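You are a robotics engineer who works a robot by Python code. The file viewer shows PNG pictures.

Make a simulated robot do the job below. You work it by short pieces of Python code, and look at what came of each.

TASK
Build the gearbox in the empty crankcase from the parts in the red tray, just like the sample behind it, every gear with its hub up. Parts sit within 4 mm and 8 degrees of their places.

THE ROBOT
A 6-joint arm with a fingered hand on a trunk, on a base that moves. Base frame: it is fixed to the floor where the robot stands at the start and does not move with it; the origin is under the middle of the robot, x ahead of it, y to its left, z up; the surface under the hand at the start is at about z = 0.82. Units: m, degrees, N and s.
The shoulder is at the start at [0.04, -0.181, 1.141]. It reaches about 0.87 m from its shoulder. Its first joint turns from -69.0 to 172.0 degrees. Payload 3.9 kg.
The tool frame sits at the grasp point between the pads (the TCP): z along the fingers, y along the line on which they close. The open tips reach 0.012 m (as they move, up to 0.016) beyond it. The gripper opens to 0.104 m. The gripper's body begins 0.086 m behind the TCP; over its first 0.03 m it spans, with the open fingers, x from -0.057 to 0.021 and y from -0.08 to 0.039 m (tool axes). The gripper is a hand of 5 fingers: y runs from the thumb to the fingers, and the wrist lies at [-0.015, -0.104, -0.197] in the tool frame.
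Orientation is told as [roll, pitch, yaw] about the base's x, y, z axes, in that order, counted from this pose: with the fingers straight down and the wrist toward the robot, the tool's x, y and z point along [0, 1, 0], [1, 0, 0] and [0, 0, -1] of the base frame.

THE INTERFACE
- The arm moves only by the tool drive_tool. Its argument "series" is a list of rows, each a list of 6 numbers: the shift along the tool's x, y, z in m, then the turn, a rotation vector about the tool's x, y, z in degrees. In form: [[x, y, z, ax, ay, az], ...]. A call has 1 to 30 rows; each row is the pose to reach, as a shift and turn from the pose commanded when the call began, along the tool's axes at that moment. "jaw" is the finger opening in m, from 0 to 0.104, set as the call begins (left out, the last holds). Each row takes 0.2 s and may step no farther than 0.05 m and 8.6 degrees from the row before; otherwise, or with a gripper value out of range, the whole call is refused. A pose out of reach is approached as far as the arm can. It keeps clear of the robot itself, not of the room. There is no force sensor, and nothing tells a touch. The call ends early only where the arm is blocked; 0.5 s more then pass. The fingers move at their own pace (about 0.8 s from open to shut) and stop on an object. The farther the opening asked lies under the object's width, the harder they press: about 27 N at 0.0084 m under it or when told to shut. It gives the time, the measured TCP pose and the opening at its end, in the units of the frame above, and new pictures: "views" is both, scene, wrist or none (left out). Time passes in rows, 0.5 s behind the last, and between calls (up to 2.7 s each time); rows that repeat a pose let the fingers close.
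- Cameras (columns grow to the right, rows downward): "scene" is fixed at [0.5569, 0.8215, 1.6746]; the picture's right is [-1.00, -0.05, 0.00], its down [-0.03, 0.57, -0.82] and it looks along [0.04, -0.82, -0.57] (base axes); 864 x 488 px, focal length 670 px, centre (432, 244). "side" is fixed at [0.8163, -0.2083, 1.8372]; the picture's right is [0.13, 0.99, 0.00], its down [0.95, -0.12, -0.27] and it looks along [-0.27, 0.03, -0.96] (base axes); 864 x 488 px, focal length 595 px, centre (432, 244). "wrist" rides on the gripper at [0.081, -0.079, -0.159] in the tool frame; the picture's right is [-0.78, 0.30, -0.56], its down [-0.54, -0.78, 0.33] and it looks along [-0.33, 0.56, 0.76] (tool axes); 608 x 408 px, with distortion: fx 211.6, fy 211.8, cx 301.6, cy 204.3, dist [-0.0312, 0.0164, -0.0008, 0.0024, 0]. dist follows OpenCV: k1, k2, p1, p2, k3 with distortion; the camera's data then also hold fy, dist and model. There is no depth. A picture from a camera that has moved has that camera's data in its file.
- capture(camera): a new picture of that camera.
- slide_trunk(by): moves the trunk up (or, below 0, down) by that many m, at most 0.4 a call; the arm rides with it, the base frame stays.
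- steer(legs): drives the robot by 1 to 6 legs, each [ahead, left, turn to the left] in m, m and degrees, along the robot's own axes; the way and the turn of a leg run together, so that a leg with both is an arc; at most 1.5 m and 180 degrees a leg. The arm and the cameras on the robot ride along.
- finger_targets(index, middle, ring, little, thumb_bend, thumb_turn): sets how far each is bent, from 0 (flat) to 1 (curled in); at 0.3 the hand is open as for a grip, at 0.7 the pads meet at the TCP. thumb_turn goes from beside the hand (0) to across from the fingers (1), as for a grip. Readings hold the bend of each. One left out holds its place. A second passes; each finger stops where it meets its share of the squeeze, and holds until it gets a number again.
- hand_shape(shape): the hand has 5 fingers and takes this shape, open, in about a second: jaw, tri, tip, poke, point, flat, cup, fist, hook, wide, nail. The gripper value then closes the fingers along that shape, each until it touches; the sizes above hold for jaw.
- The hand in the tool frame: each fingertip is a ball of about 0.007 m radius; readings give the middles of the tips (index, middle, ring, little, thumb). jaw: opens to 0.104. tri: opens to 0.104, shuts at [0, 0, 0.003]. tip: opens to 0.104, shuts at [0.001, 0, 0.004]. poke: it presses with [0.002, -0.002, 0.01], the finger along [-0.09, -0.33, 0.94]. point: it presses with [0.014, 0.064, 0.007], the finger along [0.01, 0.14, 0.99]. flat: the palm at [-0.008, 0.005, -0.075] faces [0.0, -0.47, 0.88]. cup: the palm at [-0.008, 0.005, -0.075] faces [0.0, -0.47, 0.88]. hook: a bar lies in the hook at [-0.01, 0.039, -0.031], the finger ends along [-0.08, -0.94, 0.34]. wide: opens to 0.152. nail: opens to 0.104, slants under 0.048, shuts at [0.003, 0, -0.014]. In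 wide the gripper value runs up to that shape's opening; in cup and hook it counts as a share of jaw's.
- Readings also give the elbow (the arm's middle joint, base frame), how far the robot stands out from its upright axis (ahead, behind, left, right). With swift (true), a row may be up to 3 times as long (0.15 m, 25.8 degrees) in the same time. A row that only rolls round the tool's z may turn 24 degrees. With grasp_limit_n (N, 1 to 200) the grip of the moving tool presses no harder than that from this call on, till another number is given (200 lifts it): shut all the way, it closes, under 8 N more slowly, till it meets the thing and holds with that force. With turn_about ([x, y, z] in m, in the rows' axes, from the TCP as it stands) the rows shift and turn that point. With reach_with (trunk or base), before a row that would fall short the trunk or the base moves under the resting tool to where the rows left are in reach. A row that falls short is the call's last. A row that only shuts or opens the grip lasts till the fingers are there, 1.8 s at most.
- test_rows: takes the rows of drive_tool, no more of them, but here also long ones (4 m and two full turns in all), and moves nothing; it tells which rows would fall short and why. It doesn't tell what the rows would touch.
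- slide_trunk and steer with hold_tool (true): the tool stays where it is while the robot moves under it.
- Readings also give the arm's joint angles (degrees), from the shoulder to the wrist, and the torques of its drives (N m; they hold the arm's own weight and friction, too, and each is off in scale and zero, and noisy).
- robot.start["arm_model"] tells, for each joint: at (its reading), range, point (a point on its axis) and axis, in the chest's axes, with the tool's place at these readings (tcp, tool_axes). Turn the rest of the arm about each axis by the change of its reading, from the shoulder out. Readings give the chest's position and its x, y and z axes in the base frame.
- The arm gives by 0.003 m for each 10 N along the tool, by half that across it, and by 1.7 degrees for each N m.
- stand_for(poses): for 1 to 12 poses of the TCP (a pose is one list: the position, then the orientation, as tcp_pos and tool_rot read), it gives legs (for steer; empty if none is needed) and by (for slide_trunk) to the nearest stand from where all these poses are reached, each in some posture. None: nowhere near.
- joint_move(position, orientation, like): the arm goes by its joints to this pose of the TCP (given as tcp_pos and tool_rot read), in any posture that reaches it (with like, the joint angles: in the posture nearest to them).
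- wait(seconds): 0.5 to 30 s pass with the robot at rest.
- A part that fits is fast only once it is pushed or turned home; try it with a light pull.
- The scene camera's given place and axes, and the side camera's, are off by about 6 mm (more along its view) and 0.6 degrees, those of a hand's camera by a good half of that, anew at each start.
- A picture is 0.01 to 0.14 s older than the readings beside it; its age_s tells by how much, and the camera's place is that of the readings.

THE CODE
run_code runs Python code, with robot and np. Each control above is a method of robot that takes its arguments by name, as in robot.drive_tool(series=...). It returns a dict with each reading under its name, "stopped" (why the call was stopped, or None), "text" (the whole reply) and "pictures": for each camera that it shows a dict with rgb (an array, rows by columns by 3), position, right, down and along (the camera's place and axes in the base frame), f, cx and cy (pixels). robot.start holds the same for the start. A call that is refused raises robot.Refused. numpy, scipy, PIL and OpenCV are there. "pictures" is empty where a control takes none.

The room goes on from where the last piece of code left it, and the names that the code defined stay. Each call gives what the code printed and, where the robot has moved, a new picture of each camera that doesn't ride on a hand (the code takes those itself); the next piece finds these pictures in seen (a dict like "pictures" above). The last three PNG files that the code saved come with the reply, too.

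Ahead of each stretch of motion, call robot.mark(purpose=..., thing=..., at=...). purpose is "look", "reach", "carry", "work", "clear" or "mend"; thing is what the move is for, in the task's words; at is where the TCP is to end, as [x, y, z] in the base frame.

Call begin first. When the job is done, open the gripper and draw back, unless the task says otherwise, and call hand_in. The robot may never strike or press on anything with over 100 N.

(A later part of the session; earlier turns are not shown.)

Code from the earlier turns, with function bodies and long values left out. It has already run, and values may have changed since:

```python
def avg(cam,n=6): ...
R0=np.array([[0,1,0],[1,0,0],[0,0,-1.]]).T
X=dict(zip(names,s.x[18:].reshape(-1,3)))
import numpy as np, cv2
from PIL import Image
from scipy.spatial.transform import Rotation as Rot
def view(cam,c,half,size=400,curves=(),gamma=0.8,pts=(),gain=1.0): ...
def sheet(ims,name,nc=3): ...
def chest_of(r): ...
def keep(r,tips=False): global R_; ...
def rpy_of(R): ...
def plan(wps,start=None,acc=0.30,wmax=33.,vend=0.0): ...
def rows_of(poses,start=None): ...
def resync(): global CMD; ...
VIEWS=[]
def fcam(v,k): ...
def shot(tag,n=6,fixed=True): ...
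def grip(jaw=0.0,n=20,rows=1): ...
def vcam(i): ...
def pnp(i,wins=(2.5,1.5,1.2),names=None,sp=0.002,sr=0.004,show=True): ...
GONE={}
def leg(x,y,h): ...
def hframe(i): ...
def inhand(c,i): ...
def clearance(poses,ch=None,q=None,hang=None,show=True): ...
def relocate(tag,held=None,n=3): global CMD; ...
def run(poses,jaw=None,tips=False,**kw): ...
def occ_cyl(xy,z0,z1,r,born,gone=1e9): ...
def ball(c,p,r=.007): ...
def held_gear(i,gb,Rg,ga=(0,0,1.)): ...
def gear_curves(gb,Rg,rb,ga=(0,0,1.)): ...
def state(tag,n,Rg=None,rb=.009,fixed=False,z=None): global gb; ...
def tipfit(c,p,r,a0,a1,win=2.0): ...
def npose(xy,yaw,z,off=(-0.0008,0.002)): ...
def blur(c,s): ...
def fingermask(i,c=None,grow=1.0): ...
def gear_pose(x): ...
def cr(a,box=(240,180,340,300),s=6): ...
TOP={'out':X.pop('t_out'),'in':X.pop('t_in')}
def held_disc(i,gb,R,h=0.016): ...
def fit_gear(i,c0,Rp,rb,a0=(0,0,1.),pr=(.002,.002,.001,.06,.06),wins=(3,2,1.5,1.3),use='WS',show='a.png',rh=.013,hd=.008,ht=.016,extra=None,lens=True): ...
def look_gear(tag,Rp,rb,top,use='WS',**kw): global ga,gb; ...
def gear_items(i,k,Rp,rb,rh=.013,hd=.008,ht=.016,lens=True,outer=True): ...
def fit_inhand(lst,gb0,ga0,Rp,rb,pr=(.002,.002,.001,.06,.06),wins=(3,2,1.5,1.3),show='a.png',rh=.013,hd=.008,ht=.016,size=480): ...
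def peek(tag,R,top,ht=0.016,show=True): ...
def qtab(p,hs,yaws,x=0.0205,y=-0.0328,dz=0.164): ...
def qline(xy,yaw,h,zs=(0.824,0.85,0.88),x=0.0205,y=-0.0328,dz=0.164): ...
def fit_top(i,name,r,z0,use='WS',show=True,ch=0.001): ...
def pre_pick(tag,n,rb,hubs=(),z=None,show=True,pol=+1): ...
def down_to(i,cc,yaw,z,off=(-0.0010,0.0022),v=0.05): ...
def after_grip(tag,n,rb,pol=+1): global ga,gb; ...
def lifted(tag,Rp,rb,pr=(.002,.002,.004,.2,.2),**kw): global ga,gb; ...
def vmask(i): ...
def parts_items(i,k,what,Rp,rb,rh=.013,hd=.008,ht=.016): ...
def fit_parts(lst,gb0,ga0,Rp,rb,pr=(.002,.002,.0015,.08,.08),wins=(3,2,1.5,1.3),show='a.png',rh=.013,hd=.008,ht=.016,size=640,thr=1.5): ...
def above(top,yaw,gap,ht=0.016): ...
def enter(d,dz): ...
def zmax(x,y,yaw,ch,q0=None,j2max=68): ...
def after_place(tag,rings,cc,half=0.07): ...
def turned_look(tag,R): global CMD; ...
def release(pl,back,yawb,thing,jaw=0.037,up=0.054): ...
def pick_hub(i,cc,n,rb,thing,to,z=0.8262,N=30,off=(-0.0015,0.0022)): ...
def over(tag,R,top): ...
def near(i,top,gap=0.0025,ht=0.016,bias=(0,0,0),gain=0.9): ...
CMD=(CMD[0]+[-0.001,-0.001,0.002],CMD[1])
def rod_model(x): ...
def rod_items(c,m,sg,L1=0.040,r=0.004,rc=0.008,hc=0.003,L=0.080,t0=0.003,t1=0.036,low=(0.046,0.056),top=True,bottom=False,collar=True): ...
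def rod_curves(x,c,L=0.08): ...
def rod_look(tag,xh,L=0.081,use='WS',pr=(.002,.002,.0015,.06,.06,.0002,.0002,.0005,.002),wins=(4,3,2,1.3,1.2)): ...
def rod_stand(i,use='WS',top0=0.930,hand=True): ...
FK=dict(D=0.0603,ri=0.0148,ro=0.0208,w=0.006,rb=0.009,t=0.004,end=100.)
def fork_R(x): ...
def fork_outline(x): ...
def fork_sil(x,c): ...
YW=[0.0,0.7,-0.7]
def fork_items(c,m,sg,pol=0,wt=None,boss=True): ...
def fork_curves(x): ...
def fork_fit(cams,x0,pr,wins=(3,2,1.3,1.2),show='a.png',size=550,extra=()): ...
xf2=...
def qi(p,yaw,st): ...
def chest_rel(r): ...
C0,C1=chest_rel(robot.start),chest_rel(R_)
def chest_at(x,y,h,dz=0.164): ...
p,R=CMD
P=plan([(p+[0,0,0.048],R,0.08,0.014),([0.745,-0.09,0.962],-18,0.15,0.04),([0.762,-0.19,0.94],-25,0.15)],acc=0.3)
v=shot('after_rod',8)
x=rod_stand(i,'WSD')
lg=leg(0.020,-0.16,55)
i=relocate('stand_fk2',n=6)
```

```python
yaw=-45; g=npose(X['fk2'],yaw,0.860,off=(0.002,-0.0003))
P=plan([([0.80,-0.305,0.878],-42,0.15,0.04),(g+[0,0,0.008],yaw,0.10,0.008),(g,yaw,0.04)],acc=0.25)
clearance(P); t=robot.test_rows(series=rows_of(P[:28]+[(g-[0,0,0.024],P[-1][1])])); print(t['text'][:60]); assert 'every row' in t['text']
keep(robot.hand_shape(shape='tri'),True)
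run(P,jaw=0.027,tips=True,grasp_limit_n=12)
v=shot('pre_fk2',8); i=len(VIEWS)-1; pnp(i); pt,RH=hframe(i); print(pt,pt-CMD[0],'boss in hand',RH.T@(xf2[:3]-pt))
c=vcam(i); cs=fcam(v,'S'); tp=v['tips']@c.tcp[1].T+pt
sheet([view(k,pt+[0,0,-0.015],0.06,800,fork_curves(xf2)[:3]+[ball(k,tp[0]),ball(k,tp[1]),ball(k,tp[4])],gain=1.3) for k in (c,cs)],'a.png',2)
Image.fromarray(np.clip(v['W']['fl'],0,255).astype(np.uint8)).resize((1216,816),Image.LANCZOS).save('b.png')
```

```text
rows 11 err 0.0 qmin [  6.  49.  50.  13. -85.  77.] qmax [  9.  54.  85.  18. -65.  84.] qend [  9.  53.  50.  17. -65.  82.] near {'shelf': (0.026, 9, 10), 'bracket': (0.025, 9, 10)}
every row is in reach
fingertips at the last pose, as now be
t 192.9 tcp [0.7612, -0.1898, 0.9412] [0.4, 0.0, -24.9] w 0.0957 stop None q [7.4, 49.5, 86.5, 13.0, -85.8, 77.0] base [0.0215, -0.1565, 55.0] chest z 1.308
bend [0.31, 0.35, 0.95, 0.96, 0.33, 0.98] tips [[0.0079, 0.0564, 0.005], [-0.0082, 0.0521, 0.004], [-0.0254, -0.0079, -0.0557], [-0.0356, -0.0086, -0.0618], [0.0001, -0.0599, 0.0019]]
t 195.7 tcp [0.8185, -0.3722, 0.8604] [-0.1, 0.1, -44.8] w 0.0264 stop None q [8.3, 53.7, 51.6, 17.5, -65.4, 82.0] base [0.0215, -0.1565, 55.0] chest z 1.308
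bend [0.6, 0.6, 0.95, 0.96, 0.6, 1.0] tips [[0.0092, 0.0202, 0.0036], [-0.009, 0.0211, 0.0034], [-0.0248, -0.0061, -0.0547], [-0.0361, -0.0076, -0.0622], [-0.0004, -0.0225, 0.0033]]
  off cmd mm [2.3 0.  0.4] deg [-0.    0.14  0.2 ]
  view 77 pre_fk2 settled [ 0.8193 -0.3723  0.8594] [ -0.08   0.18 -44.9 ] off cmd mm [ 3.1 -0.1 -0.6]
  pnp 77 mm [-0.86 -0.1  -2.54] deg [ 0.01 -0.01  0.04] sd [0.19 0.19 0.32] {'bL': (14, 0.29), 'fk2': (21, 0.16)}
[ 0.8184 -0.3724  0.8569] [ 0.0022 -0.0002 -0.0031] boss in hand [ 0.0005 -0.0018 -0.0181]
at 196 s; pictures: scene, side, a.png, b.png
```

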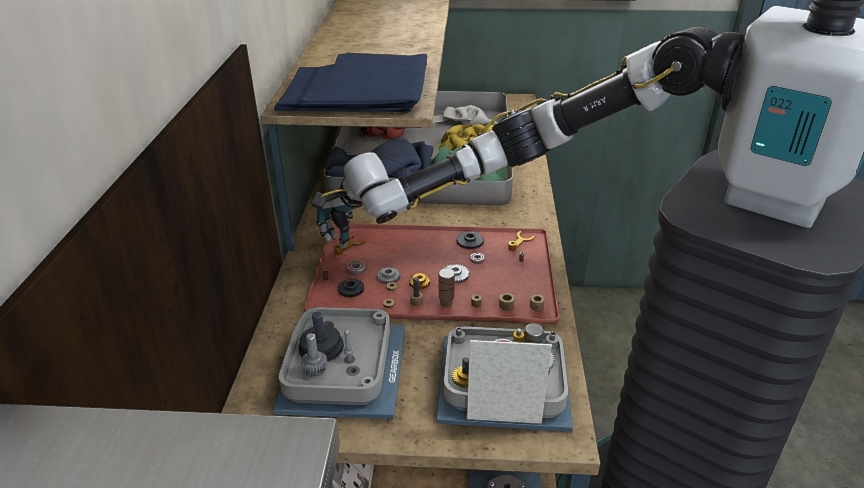

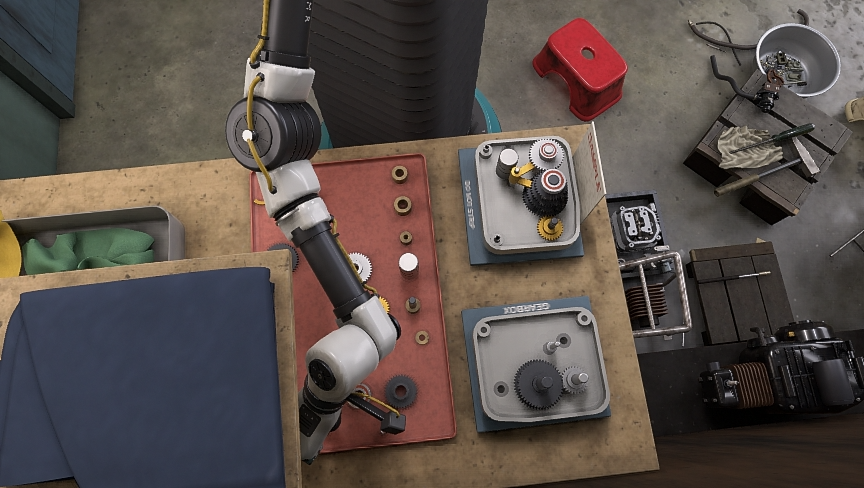

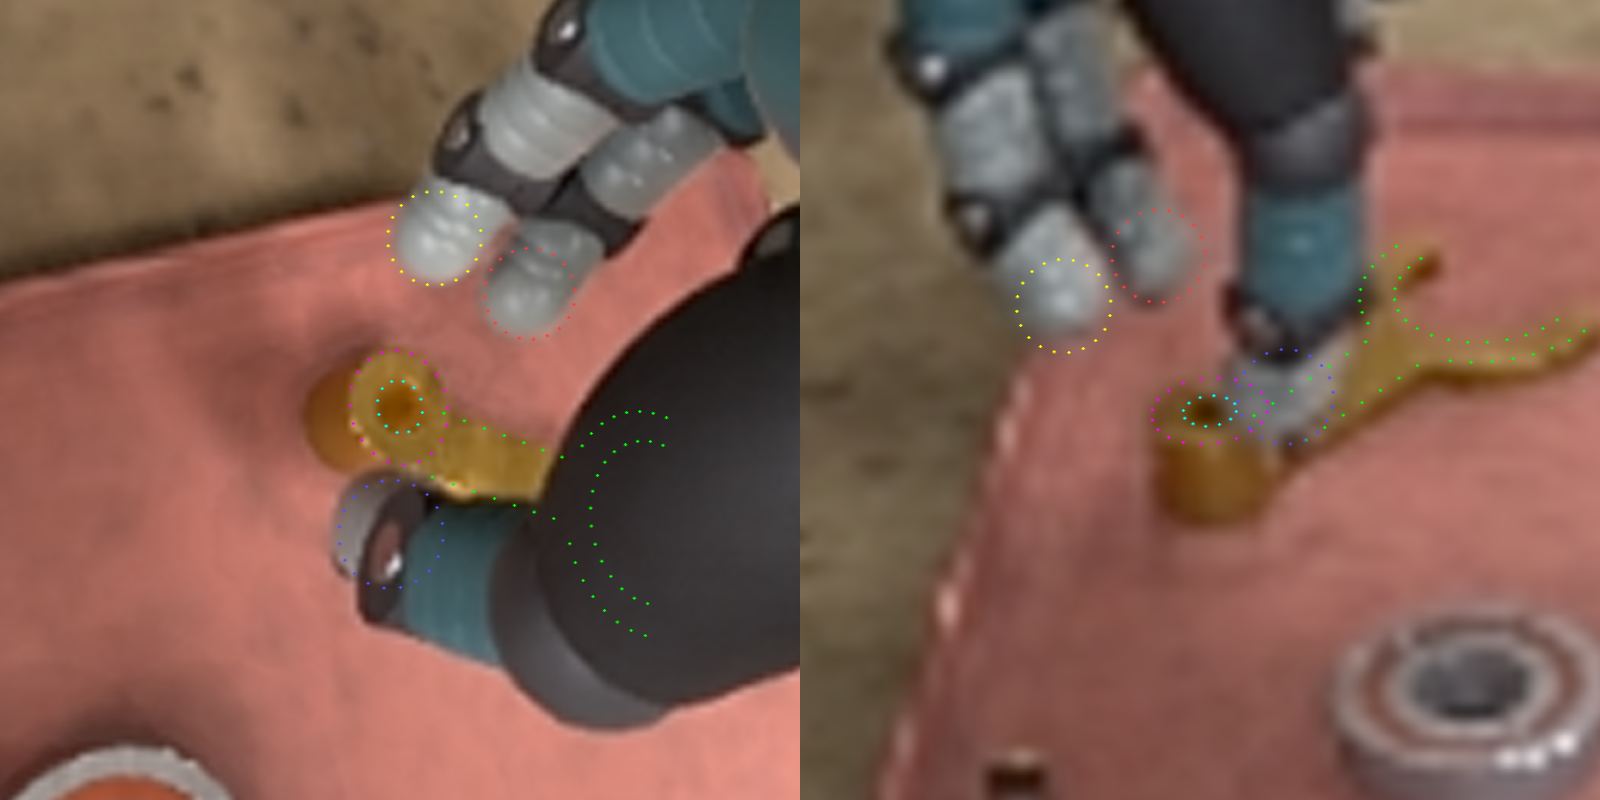

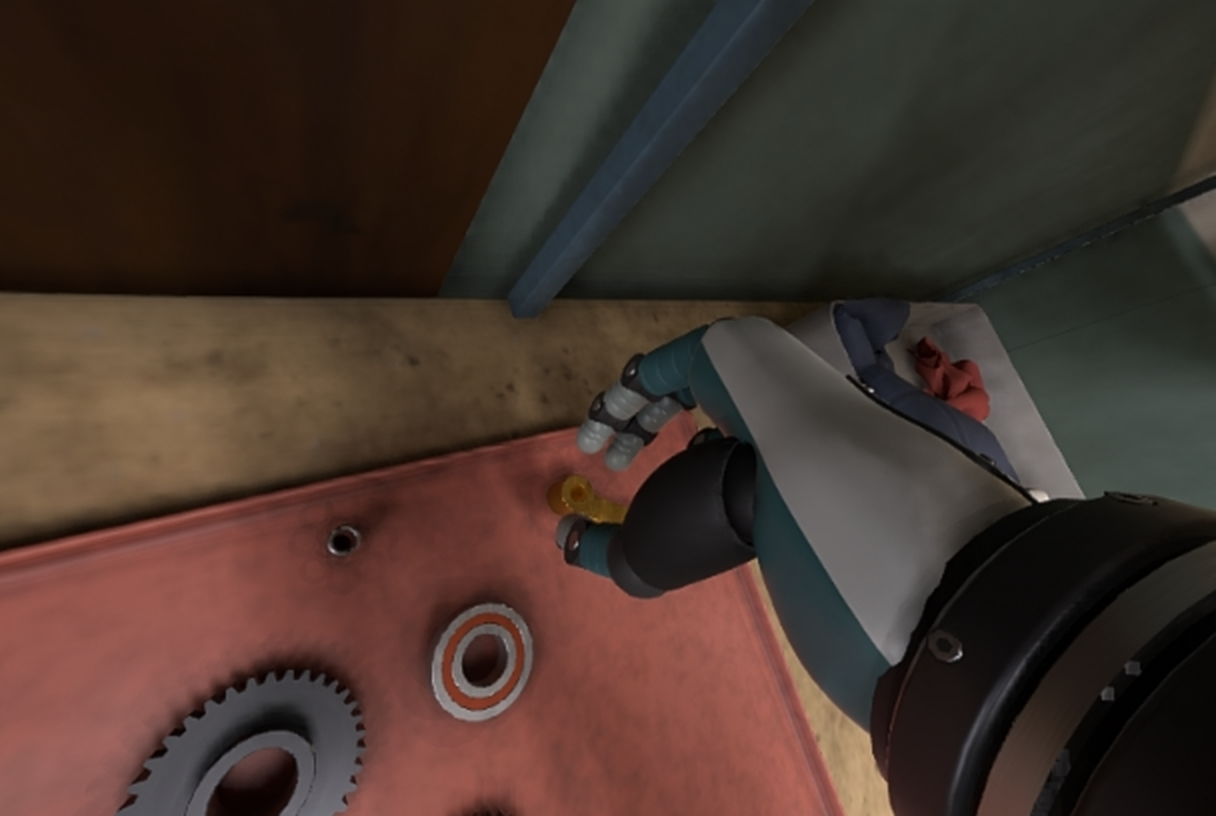

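```python
VIEWS[i]['d'][2]=-0.0002; pt,RH=hframe(i); c=vcam(i)
pf=[.004,.004,.0001,.001,.001,.02,1e-5,1e-5,1e-5,1e-5,1e-5,1e-5]
x0=np.r_[xf2[:6],0.001,0,0,0,0,0]
xw=fork_fit([(c,fingermask(i,c),.25,-1,YW)],x0,pf)
print('boss in hand',RH.T@(xw[:3]-pt))
VIEWS[i]['d'][:2]-=(xw[:2]-xf2[:2]); pt,RH=hframe(i); c=vcam(i); print(pt,pt-CMD[0])
tp=v['tips']@c.tcp[1].T+pt
sheet([view(k,pt+[0,0,-0.010],0.04,800,fork_curves(x0)[:3]+[ball(k,tp[0],.0065),ball(k,tp[1],.0065),ball(k,tp[4],.0078)],gain=1.3) for k in (c,cs)],'b.png',2)
```

```text
boss top [ 0.8173 -0.3758  0.8388] tilt [-0.03  0.02] dir -124.1 shape mm [ 1.  0.  0. -0.  0.  0.] sd [0.08 0.11 0.1 ] [0.06 0.06 0.44] [0.01 0.01 0.01 0.01 0.01 0.01]
boss in hand [ 0.0017 -0.0032 -0.0204]
[ 0.8186 -0.3706  0.8592] [ 0.0024  0.0017 -0.0008]
at 196 s; pictures: a.png, b.png
```

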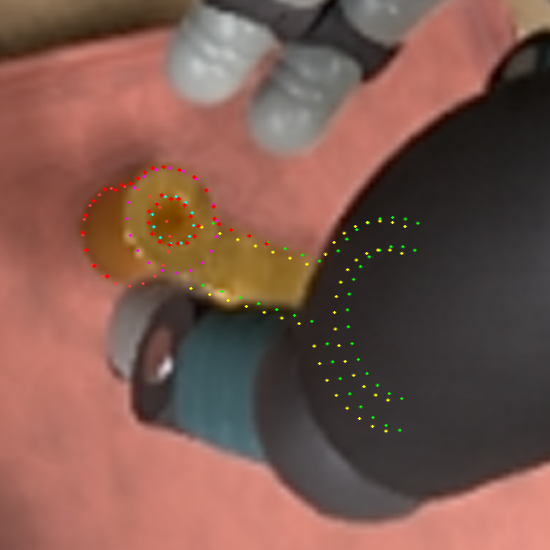

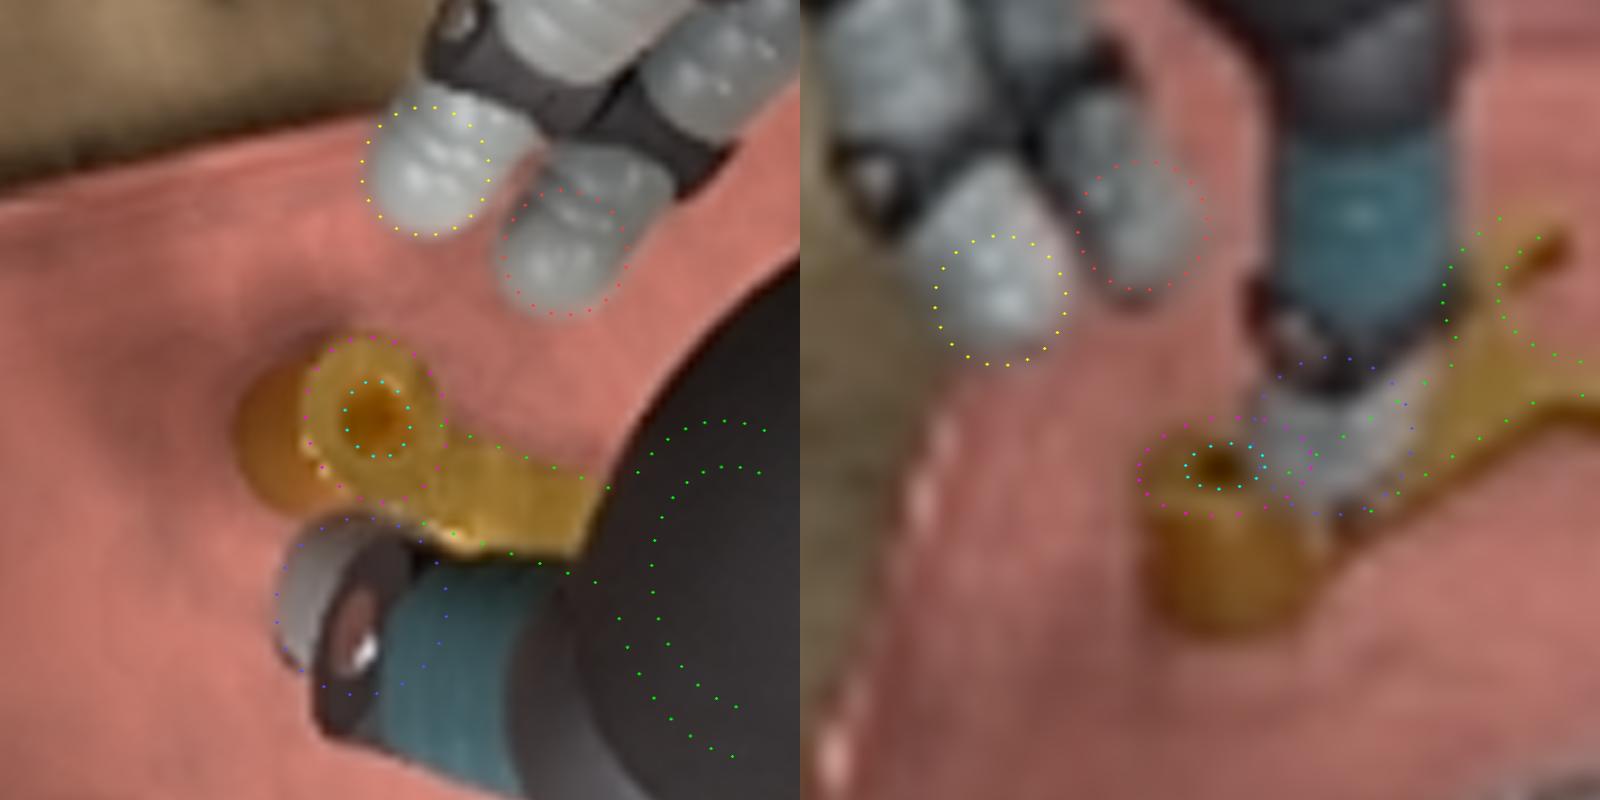

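```python
run(down_to(i,xf2[:3],yaw,0.8374,off=(0.0018,-0.0003)))
grip(0.009,14,rows=3)
v=shot('grip_fk2',8); i=len(VIEWS)-1; GONE['fk2']=i; v['S']=avg('scene',10); pnp(i); pt,RH=hframe(i); print(pt,pt-CMD[0],R_['joint torques'])
c=vcam(i); cs=fcam(v,'S'); tp=v['tips']@c.tcp[1].T+pt; print('tips z',tp[[0,1,4],2])
xs=fork_fit([(cs,fingermask(i,cs),.35,-1,YW)],x0,[.003,.003,.0001,.001,.001,.05]+[1e-5]*6,show=None)
sheet([view(k,pt+RH@[0,-0.02,-0.005],0.05,800,fork_curves(xs)[:3]+[ball(k,tp[0],.0065),ball(k,tp[1],.0065),ball(k,tp[4],.0078)],gain=1.3) for k in (c,cs)],'b.png',2)
```

```text
t 197.1 tcp [0.8152, -0.3747, 0.8389] [-0.1, 0.2, -44.8] w 0.0264 stop None q [10.2, 51.4, 46.9, 15.1, -61.8, 81.3] base [0.0215, -0.1565, 55.0] chest z 1.3083
  off cmd mm [ 1.2 -0.5  0.7] deg [0.07 0.21 0.2 ]
t 198.8 tcp [0.8154, -0.3747, 0.8391] [-0.1, 0.1, -44.8] w 0.0118 stop None q [10.1, 51.4, 47.0, 15.1, -61.8, 81.3] base [0.0215, -0.1565, 55.0] chest z 1.3083
bend [0.65, 0.67, 1.0, 1.0, 0.66, 1.0] tips [[0.0078, 0.0142, 0.0043], [-0.0087, 0.0122, 0.0045], [-0.0239, -0.0072, -0.0621], [-0.0359, -0.0085, -0.0674], [0.0005, -0.0118, 0.0025]]
  view 78 grip_fk2 settled [ 0.8163 -0.3753  0.838 ] [  0.01   0.36 -44.87] off cmd mm [ 2.3 -1.1 -0.2]
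  pnp 78 mm [-0.32  1.09  0.84] deg [-0.01  0.   -0.01] sd [0.29 0.23 0.57] {'bL': (32, 0.14)}
[ 0.816  -0.3742  0.8388] [0.002  0.     0.0007] [8.36, 16.78, -0.61, 3.14, -1.26, 0.18, 0.05]
tips z [0.8344 0.8342 0.8364]
  boss top [ 0.8177 -0.3768  0.8388] tilt [-0.02  0.02] dir -128.64 shape mm [ 1.  0. -0. -0. -0.  0.] sd [0.58 0.63 0.1 ] [0.06 0.06 0.87] [0.01 0.01 0.01 0.01 0.01 0.01]
at 199 s; pictures: scene, side, b.png
```

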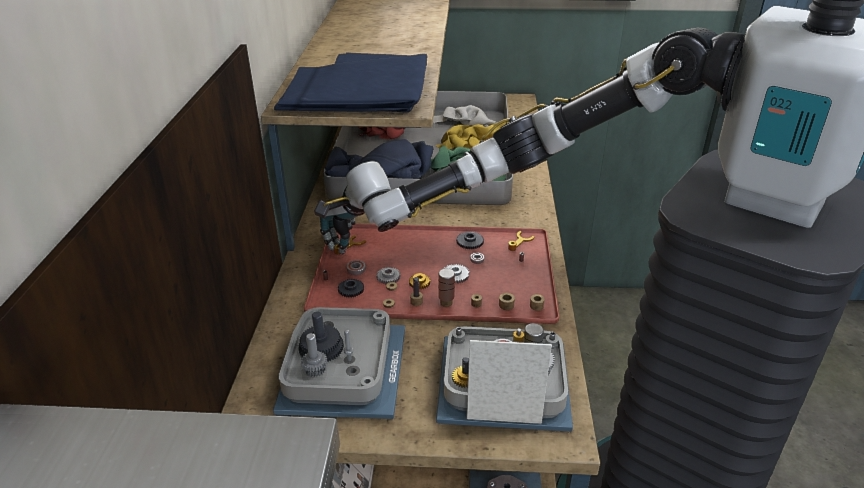

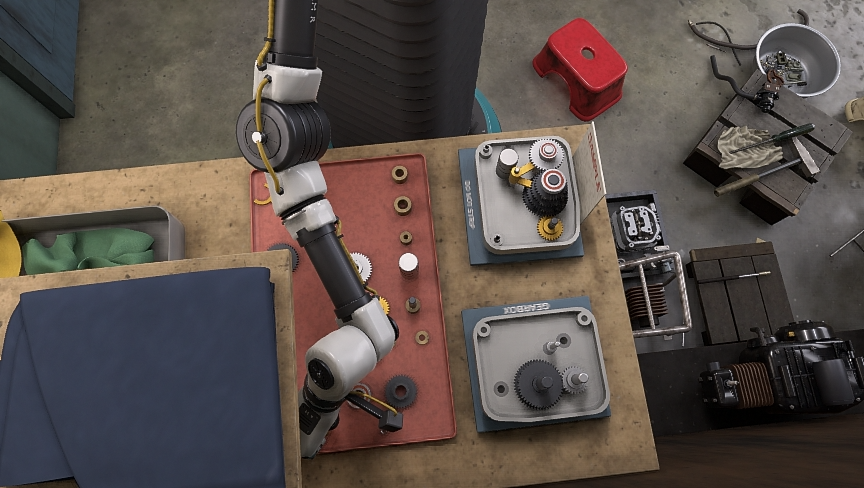

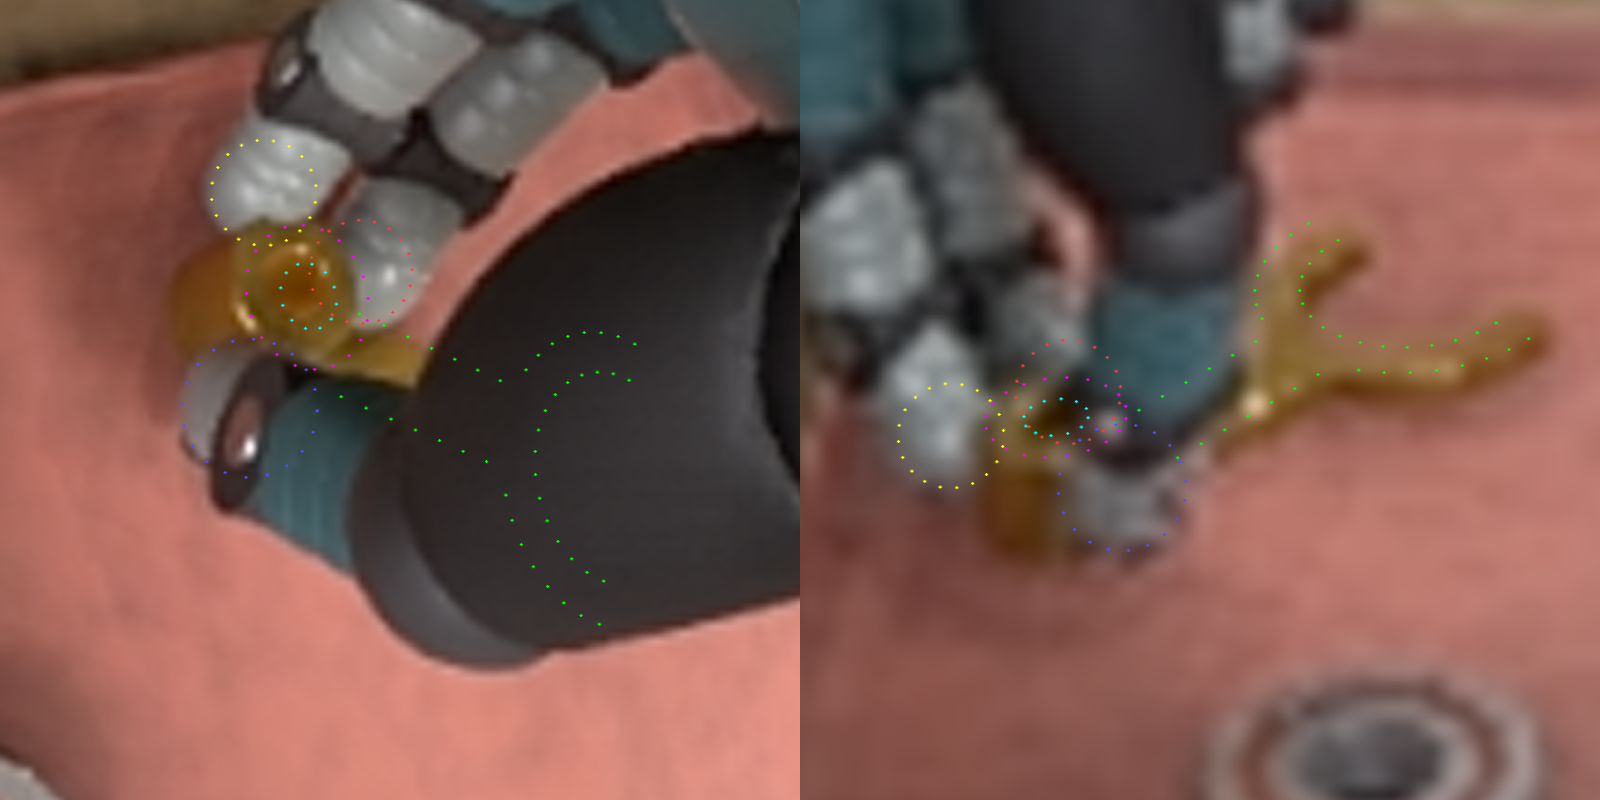

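```python
robot.mark(purpose='carry',thing='lower shift fork',at=[0.736,0.0,0.904])
p,R=CMD
run([(p+[0,0,dz],R) for dz in (0.004,0.010,0.016)],tips=True)
def fork_hand(lst,xh,pr=(.002,.002,.002,.08,.08,.08),wins=(3,2,1.3,1.2),show='a.png',size=640,extra=()):
    cams=[]
    for j,k,pol,wt in lst:
        c=vcam(j) if k=='W' else fcam(VIEWS[j],k); m=fingermask(j,c,0.95); cams.append((inhand(c,j),m,.25 if k=='W' else .35,pol,wt))
    return fork_fit(cams,xh,list(pr)+[1e-5]*6,wins=wins,show=show,size=size,extra=extra)
v=shot('lift_fk2',8); i=len(VIEWS)-1; v['S']=avg('scene',10); pnp(i); pt,RH=hframe(i); print(pt,pt-CMD[0])
xh=np.r_[0.0022,0.0003,0.0,0,0,np.radians(-128.6+45),0.001,0,0,0,0,0]
xh=fork_hand([(i,'W',-1,YW),(i,'S',-1,YW)],xh,size=800)
```

```text
t 199.9 tcp [0.8156, -0.3742, 0.8555] [0.0, 0.1, -45.0] w 0.0124 stop None q [7.0, 53.6, 52.0, 17.7, -64.7, 82.8] base [0.0215, -0.1565, 55.0] chest z 1.3083
bend [0.65, 0.67, 1.0, 1.0, 0.66, 1.0] tips [[0.0078, 0.0144, 0.0035], [-0.0087, 0.0122, 0.0045], [-0.0251, -0.0051, -0.0653], [-0.037, -0.0057, -0.0709], [-0.0002, -0.0118, 0.0031]]
  off cmd mm [ 1.6 -0.   1.3] deg [0.07 0.07 0.  ]
  view 79 lift_fk2 settled [ 0.8159 -0.3754  0.8541] [ -0.07   0.21 -44.88] off cmd mm [ 1.9 -1.2 -0.1]
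  pnp 79 mm [-1.59 -0.09 -3.86] deg [-0.02 -0.03  0.02] sd [0.37 0.28 0.9 ] {'bL': (12, 0.31)}
[ 0.8143 -0.3755  0.8502] [ 0.0003 -0.0013 -0.0039]
  boss top [0.0023 0.0022 0.0023] tilt [ 2.17 -0.71] dir -84.25 shape mm [ 1. -0. -0.  0. -0. -0.] sd [0.33 0.27 0.63] [0.76 0.44 0.6 ] [0.01 0.01 0.01 0.01 0.01 0.01]
at 200 s; pictures: scene, side, a.png
```

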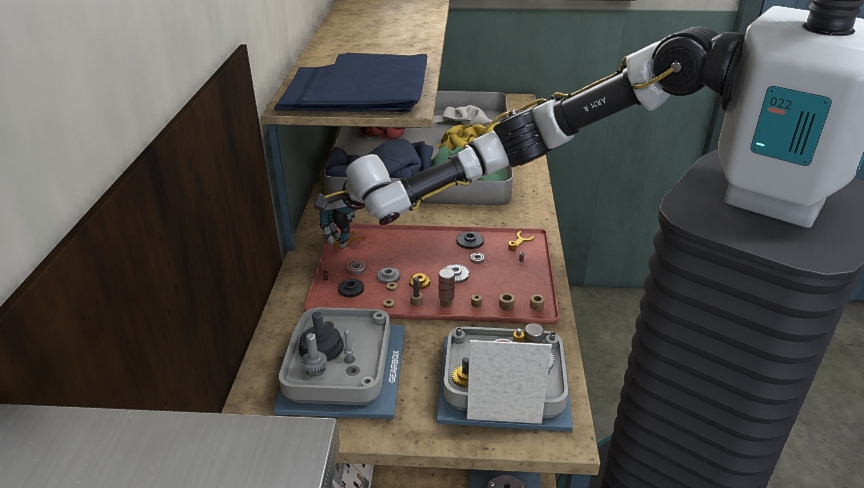

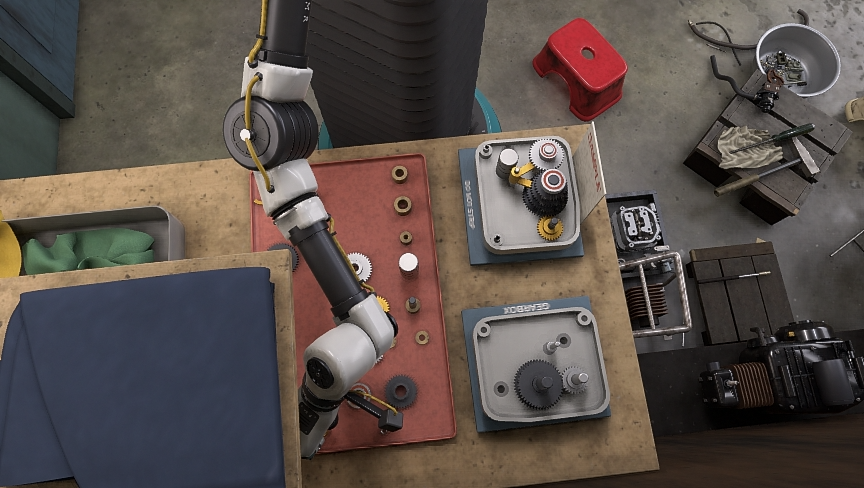

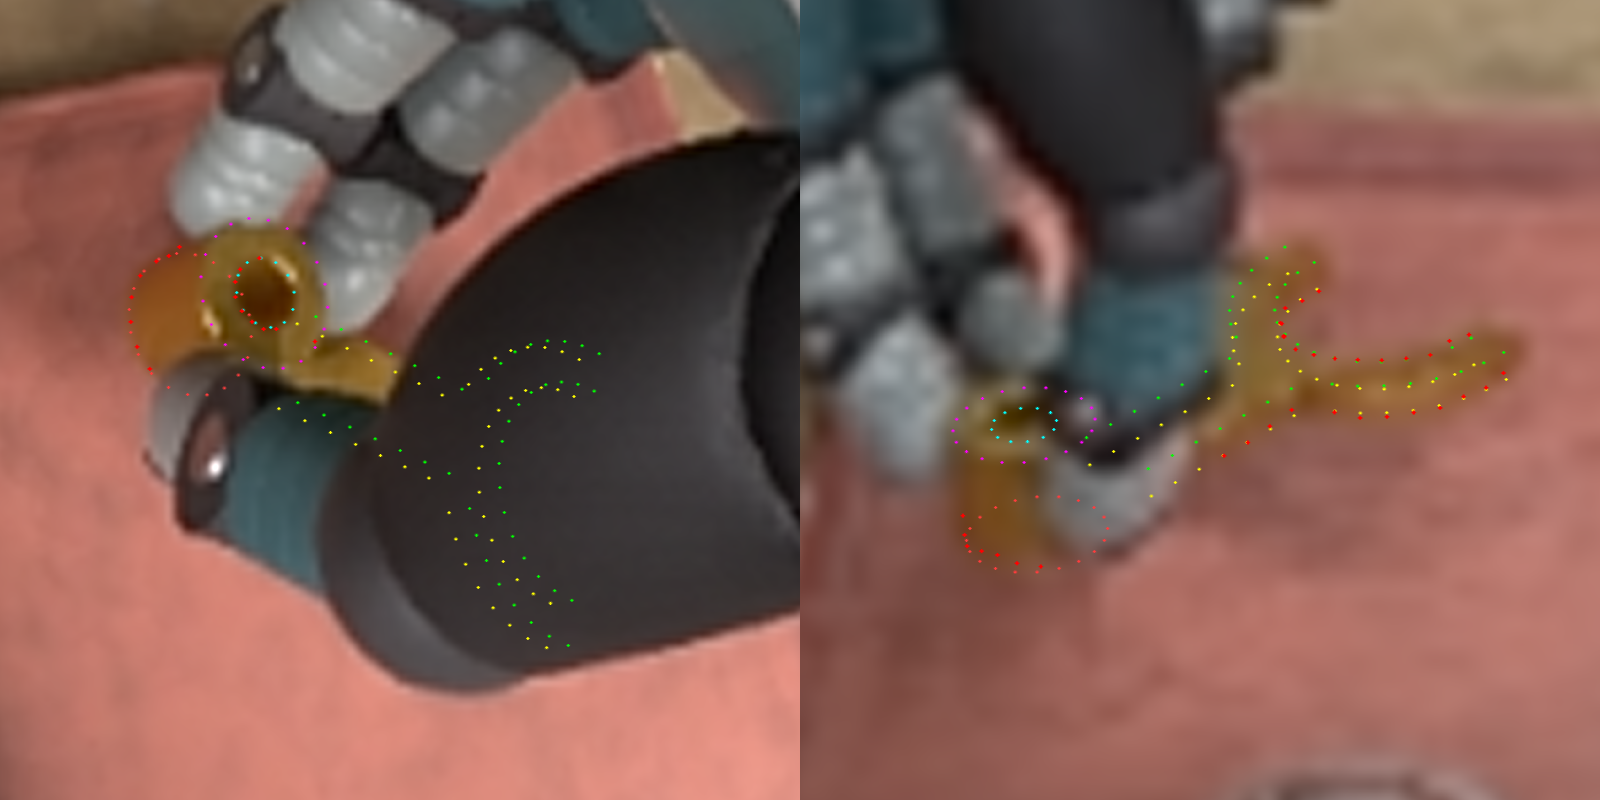

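```python
VIEWS[i]['d']=np.array([0,0.001,0,0,0,0.])
xh=np.r_[0.0028,0.0012,0.0003,0,0,np.radians(-84.2),0.001,0,0,0,0,0]
DIR={k:np.degrees(np.arctan2(*(X['h_'+k]-X['h_rod'])[[1,0]])) for k in ('out','in')}; print(DIR)
def fork_pose(xh,at,direction):
    """hand pose that puts the boss's lower end at 'at', plumb, the arm along 'direction'"""
    RF=fork_R(xh); RH=Rot.from_euler('z',direction,degrees=True).as_matrix()@RF.T
    return np.asarray(at)-RH@(xh[:3]-0.016*RF[:,2]),RH@R0
pc,Rc=fork_pose(xh,TOP['rod']+[0,0,0.015],DIR['out']); print(pc,rpy_of(Rc))
p,R=CMD
P=plan([(p+[-0.004,0.012,0.014],-44,0.06,0.008),([0.795,-0.295,0.888],-35,0.13,0.04),([0.755,-0.17,0.962],5,0.14,0.05),(pc+[-0.005,-0.03,0.02],50,0.12,0.02),(pc+[0,0,0.014],Rc,0.07,0.008),(pc,Rc,0.03)],acc=0.2)
q=clearance(P,hang=(0.01,0.012)); t=robot.test_rows(series=rows_of(P[:30])); print(t['text'][:60]); assert 'every row' in t['text']
run(P,tips=True)
def fork_look(tag,n=8):
    v=shot(tag,n); i=len(VIEWS)-1; v['S']=avg('scene',10); v['D']=avg('side',10); pt,RH=hframe(i)
    v['held']=[np.vstack(fork_curves(xh)[1::3])@RH.T+pt]; pnp(i); pt,RH=hframe(i); print('  real',np.round(pt,4),'-cmd',np.round((pt-CMD[0])*1000,1),'torq',R_['joint torques']); return i
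i=fork_look('fkA_over'); v=VIEWS[i]
Image.fromarray(np.clip(v['W']['fl'],0,255).astype(np.uint8)).resize((1216,816),Image.LANCZOS).save('b.png')
pt,RH=hframe(i)
sheet([view(inhand(k,i),xh[:3]+fork_R(xh)@[0.028,0,-0.01],0.06,640,fork_curves(xh),gain=1.3) for k in (vcam(i),fcam(v,'S'),fcam(v,'D'))],'a.png',3)
```

```text
{'out': np.float64(-27.255815992067408), 'in': np.float64(25.787519147323888)}
[ 0.7367 -0.0011  0.9607] [ 0.      0.     56.9442]
rows 22 err 0.0 qmin [ -7.  40.  53.  17. -73.  -9.] qmax [ 27.  63.  95.  43. -65.  84.] qend [ 27.  40.  79.  43. -71.  -9.] near {'shelf': (0.028, 1, 10), 'bracket': (0.029, 0, 10)}
every row is in reach
fingertips at the last pose, as now be
t 204.7 tcp [0.7373, 0.0004, 0.9619] [0.0, 0.1, 56.9] w 0.0116 stop None q [26.3, 40.3, 80.1, 43.2, -71.7, -8.7] base [0.0215, -0.1565, 55.0] chest z 1.307
bend [0.66, 0.67, 1.0, 1.0, 0.66, 1.0] tips [[0.0096, 0.0131, 0.0033], [-0.0085, 0.0107, 0.003], [-0.0255, -0.004, -0.0654], [-0.037, -0.0057, -0.0709], [-0.0002, -0.0118, 0.0031]]
  off cmd mm [0.6 1.5 1.2] deg [-0.08  0.05 -0.04]
  view 80 fkA_over settled [0.7363 0.0001 0.9595] [ 0.15  0.25 56.76] off cmd mm [-0.4  1.2 -1.2]
  pnp 80 mm [ 0.69 -1.06  0.68] deg [ 0.02 -0.03  0.07] sd [0.22 0.32 0.21] {'h_kick': (32, 0.06), 'h_drum': (32, 0.05), 'h_dA': (32, 0.24), 'h_dB': (32, 0.1)}
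  real [ 0.737  -0.001   0.9602] -cmd [ 0.3  0.1 -0.5] torq [14.94, 10.47, -0.58, 6.1, -0.84, 0.94, 0.03]
at 205 s; pictures: scene, side, b.png, a.png
```

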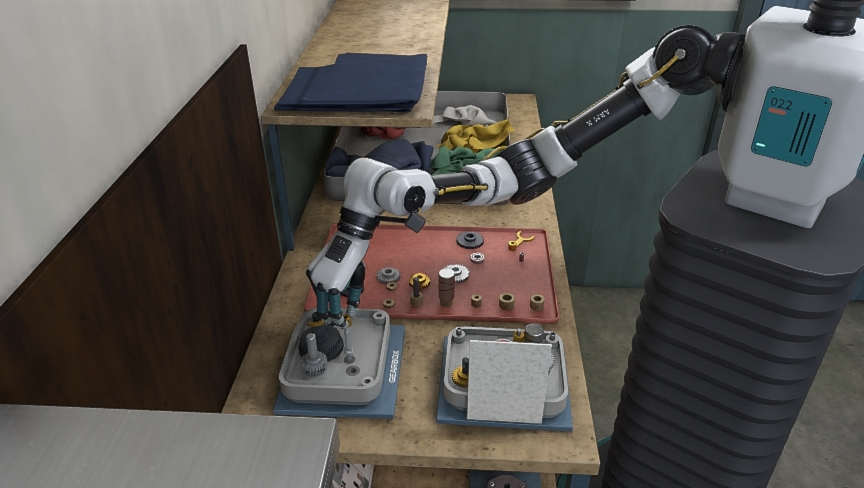

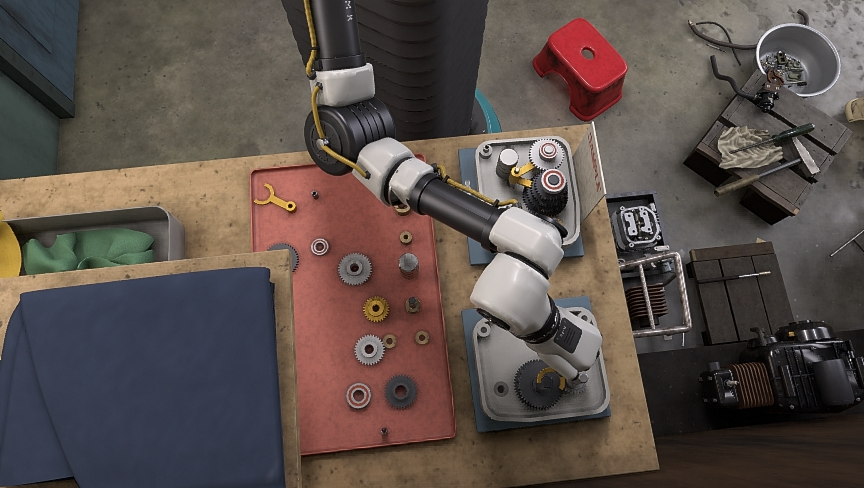

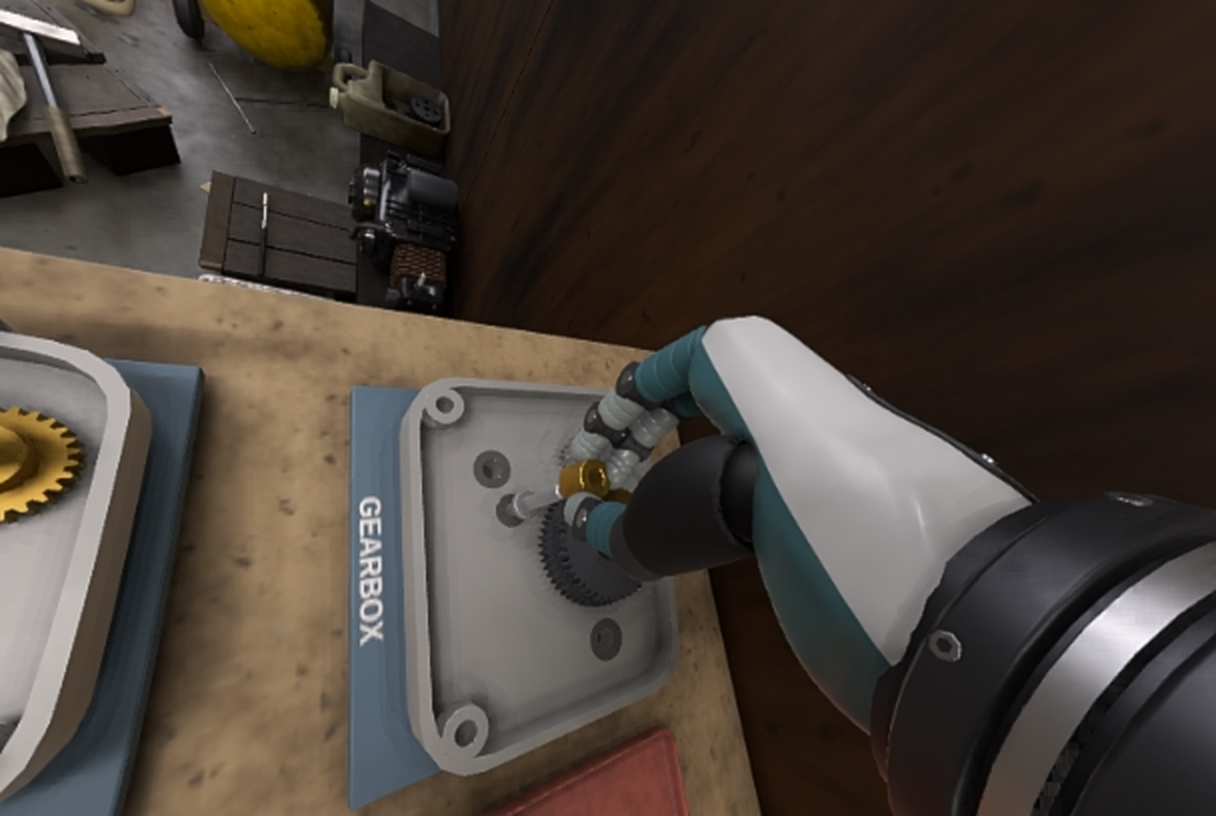

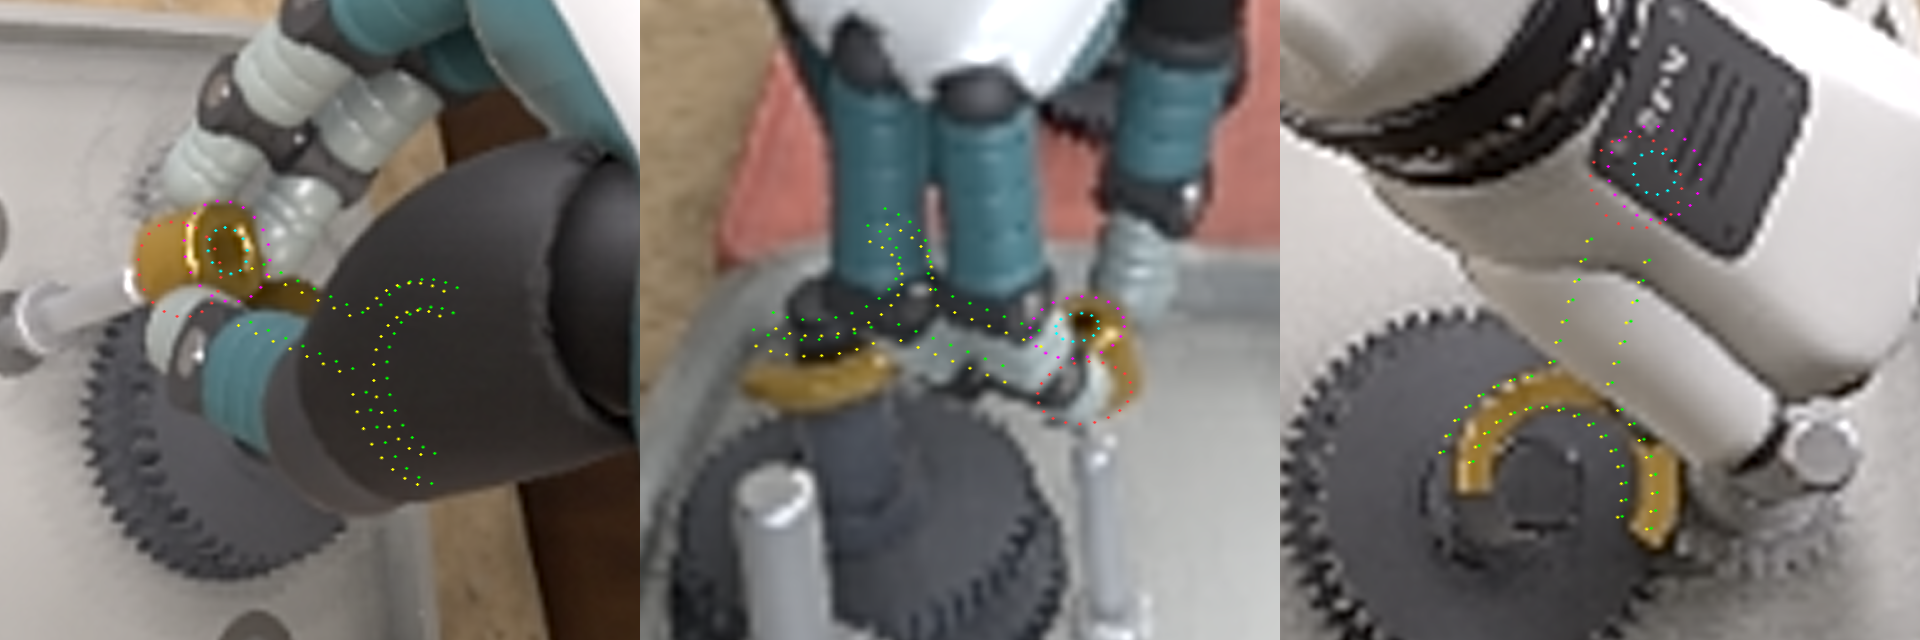

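```python
def fork_hand(lst,xh,pr=(.002,.002,.002,.08,.08,.08),wins=(3,2,1.3,1.2),show='a.png',size=640,extra=()):
    cams=[]
    for j,k,pol,wt in lst:
        c=vcam(j) if k=='W' else fcam(VIEWS[j],k)
        im=cv2.GaussianBlur(c.img,(0,0),0.5); yl=(im[...,1]-im[...,2])/(im[...,0]+25)   # yellowness
        good=((yl>0.22)&(im[...,0]>im[...,1])&(im[...,1]-im[...,2]>0.75*(im[...,0]-im[...,1]))).astype(np.uint8)
        m=1-cv2.dilate(good,np.ones((3,3),np.uint8)); m=np.maximum(m,fingermask(j,c,0.85)) if k=='W' else m
        cams.append((inhand(c,j),m,.25 if k=='W' else .35,pol,wt))
    return fork_fit(cams,xh,list(pr)+[1e-5]*6,wins=wins,show=show,size=size,extra=extra)
x1=xh.copy(); x1[3:6]=[0.01,-0.14,np.radians(-82)]
x1=fork_hand([(i,'W',-1,YW),(i,'S',-1,YW),(i,'D',-1,YW)],x1,wins=(4,3,2,1.3,1.2))
```

```text
boss top [0.003  0.0013 0.0008] tilt [ 3.03 -8.07] dir -79.49 shape mm [ 1. -0.  0.  0.  0. -0.] sd [0.12 0.11 0.19] [0.75 0.38 0.2 ] [0.01 0.01 0.01 0.01 0.01 0.01]
at 205 s; pictures: a.png
```

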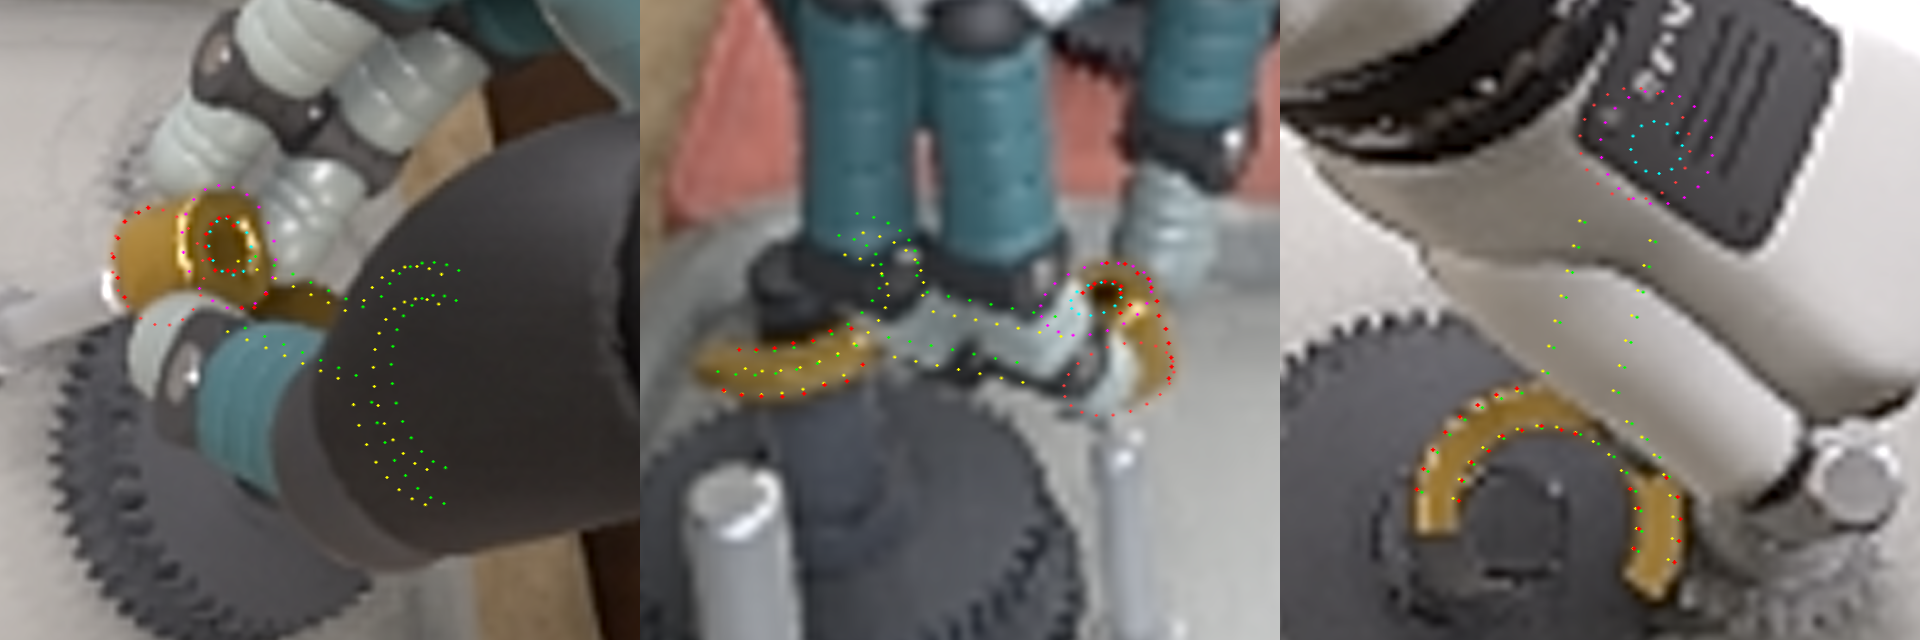

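```python
xh=x1.copy()
def fork_state(i,xh,which):
    pt,RH=hframe(i); RF=RH@fork_R(xh); b=pt+RH@xh[:3]-0.016*RF[:,2]; pc_=b+RF@[FK['D'],0,0.003]
    print('  boss end - rod top mm',np.round((b-TOP['rod'])*1000,2),'axis',np.round(np.degrees(RF[:2,2]),2),'dir err',round(np.degrees(np.arctan2(RF[1,0],RF[0,0]))-DIR[which],2),'prong centre - shaft',np.round((pc_[:2]-X['h_'+which][:2])*1000,2),'z',round(pc_[2],4)); return b,RF
def fork_cmd(i,xh,at,which):
    pt,Rt=vcam(i).tcp; pw,Rw=fork_pose(xh,at,DIR[which]); return CMD[0]+pw-pt,Rw@Rt.T@CMD[1]
fork_state(i,xh,'out')
pc,Rc=fork_cmd(i,xh,TOP['rod']+[0,0,0.0035],'out'); print(pc-CMD[0],rpy_of(Rc))
P=plan([(pc+[0,0,0.005],Rc,0.03,0.003),(pc,Rc,0.02)],wmax=15); clearance(P); run(P,tips=True)
i=fork_look('fkA_near')
x1=fork_hand([(i,'W',-1,YW),(i,'S',-1,YW),(i,'D',-1,YW)],xh,wins=(4,3,2,1.3,1.2)); fork_state(i,x1,'out')
```

```text
boss end - rod top mm [-2.    0.86 15.2 ] axis [ 8.51 -1.75] dir err 4.46 prong centre - shaft [-0.04  5.41] z 0.9392
[-0.0005 -0.0003 -0.0115] [-8.1245 -3.1796 52.5845]
rows 5 err 0.0 qmin [ 21.  37.  81.  29. -70.  -8.] qmax [ 25.  40.  85.  40. -66.  -3.] qend [ 21.  37.  85.  29. -66.  -3.] near {}
t 206.8 tcp [0.7338, -0.0006, 0.949] [-7.8, -3.3, 52.7] w 0.0116 stop None q [20.7, 37.0, 85.8, 29.5, -66.4, -2.5] base [0.0215, -0.1565, 55.0] chest z 1.307
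bend [0.66, 0.67, 1.0, 1.0, 0.66, 1.0] tips [[0.0096, 0.0131, 0.0033], [-0.0085, 0.0107, 0.003], [-0.0255, -0.004, -0.0654], [-0.037, -0.0057, -0.0709], [-0.0002, -0.0118, 0.0031]]
  off cmd mm [-2.4  0.8 -0.2] deg [0.29 0.18 0.13]
  view 81 fkA_near settled [ 0.736  -0.0004  0.9463] [-7.92 -3.19 52.61] off cmd mm [-0.2  1.  -2.9]
  pnp 81 mm [-0.07 -0.54  1.84] deg [ 0.06  0.05 -0.02] sd [0.17 0.25 0.19] {'h_kick': (32, 0.07), 'h_drum': (32, 0.07), 'h_dA': (32, 0.16), 'h_dB': (32, 0.05)}
  real [ 0.7359 -0.001   0.9481] -cmd [-0.3  0.5 -1.1] torq [14.3, 10.27, -0.61, 6.6, -1.09, 1.0, 0.1]
  boss top [0.0027 0.0015 0.001 ] tilt [ 3.12 -8.31] dir -78.96 shape mm [ 1. -0. -0.  0.  0. -0.] sd [0.12 0.1  0.16] [0.71 0.4  0.2 ] [0.01 0.01 0.01 0.01 0.01 0.01]
  boss end - rod top mm [-1.05  0.27  3.09] axis [ 0.22 -0.33] dir err 0.69 prong centre - shaft [-0.56  1.04] z 0.9357
at 207 s; pictures: scene, side, a.png
```

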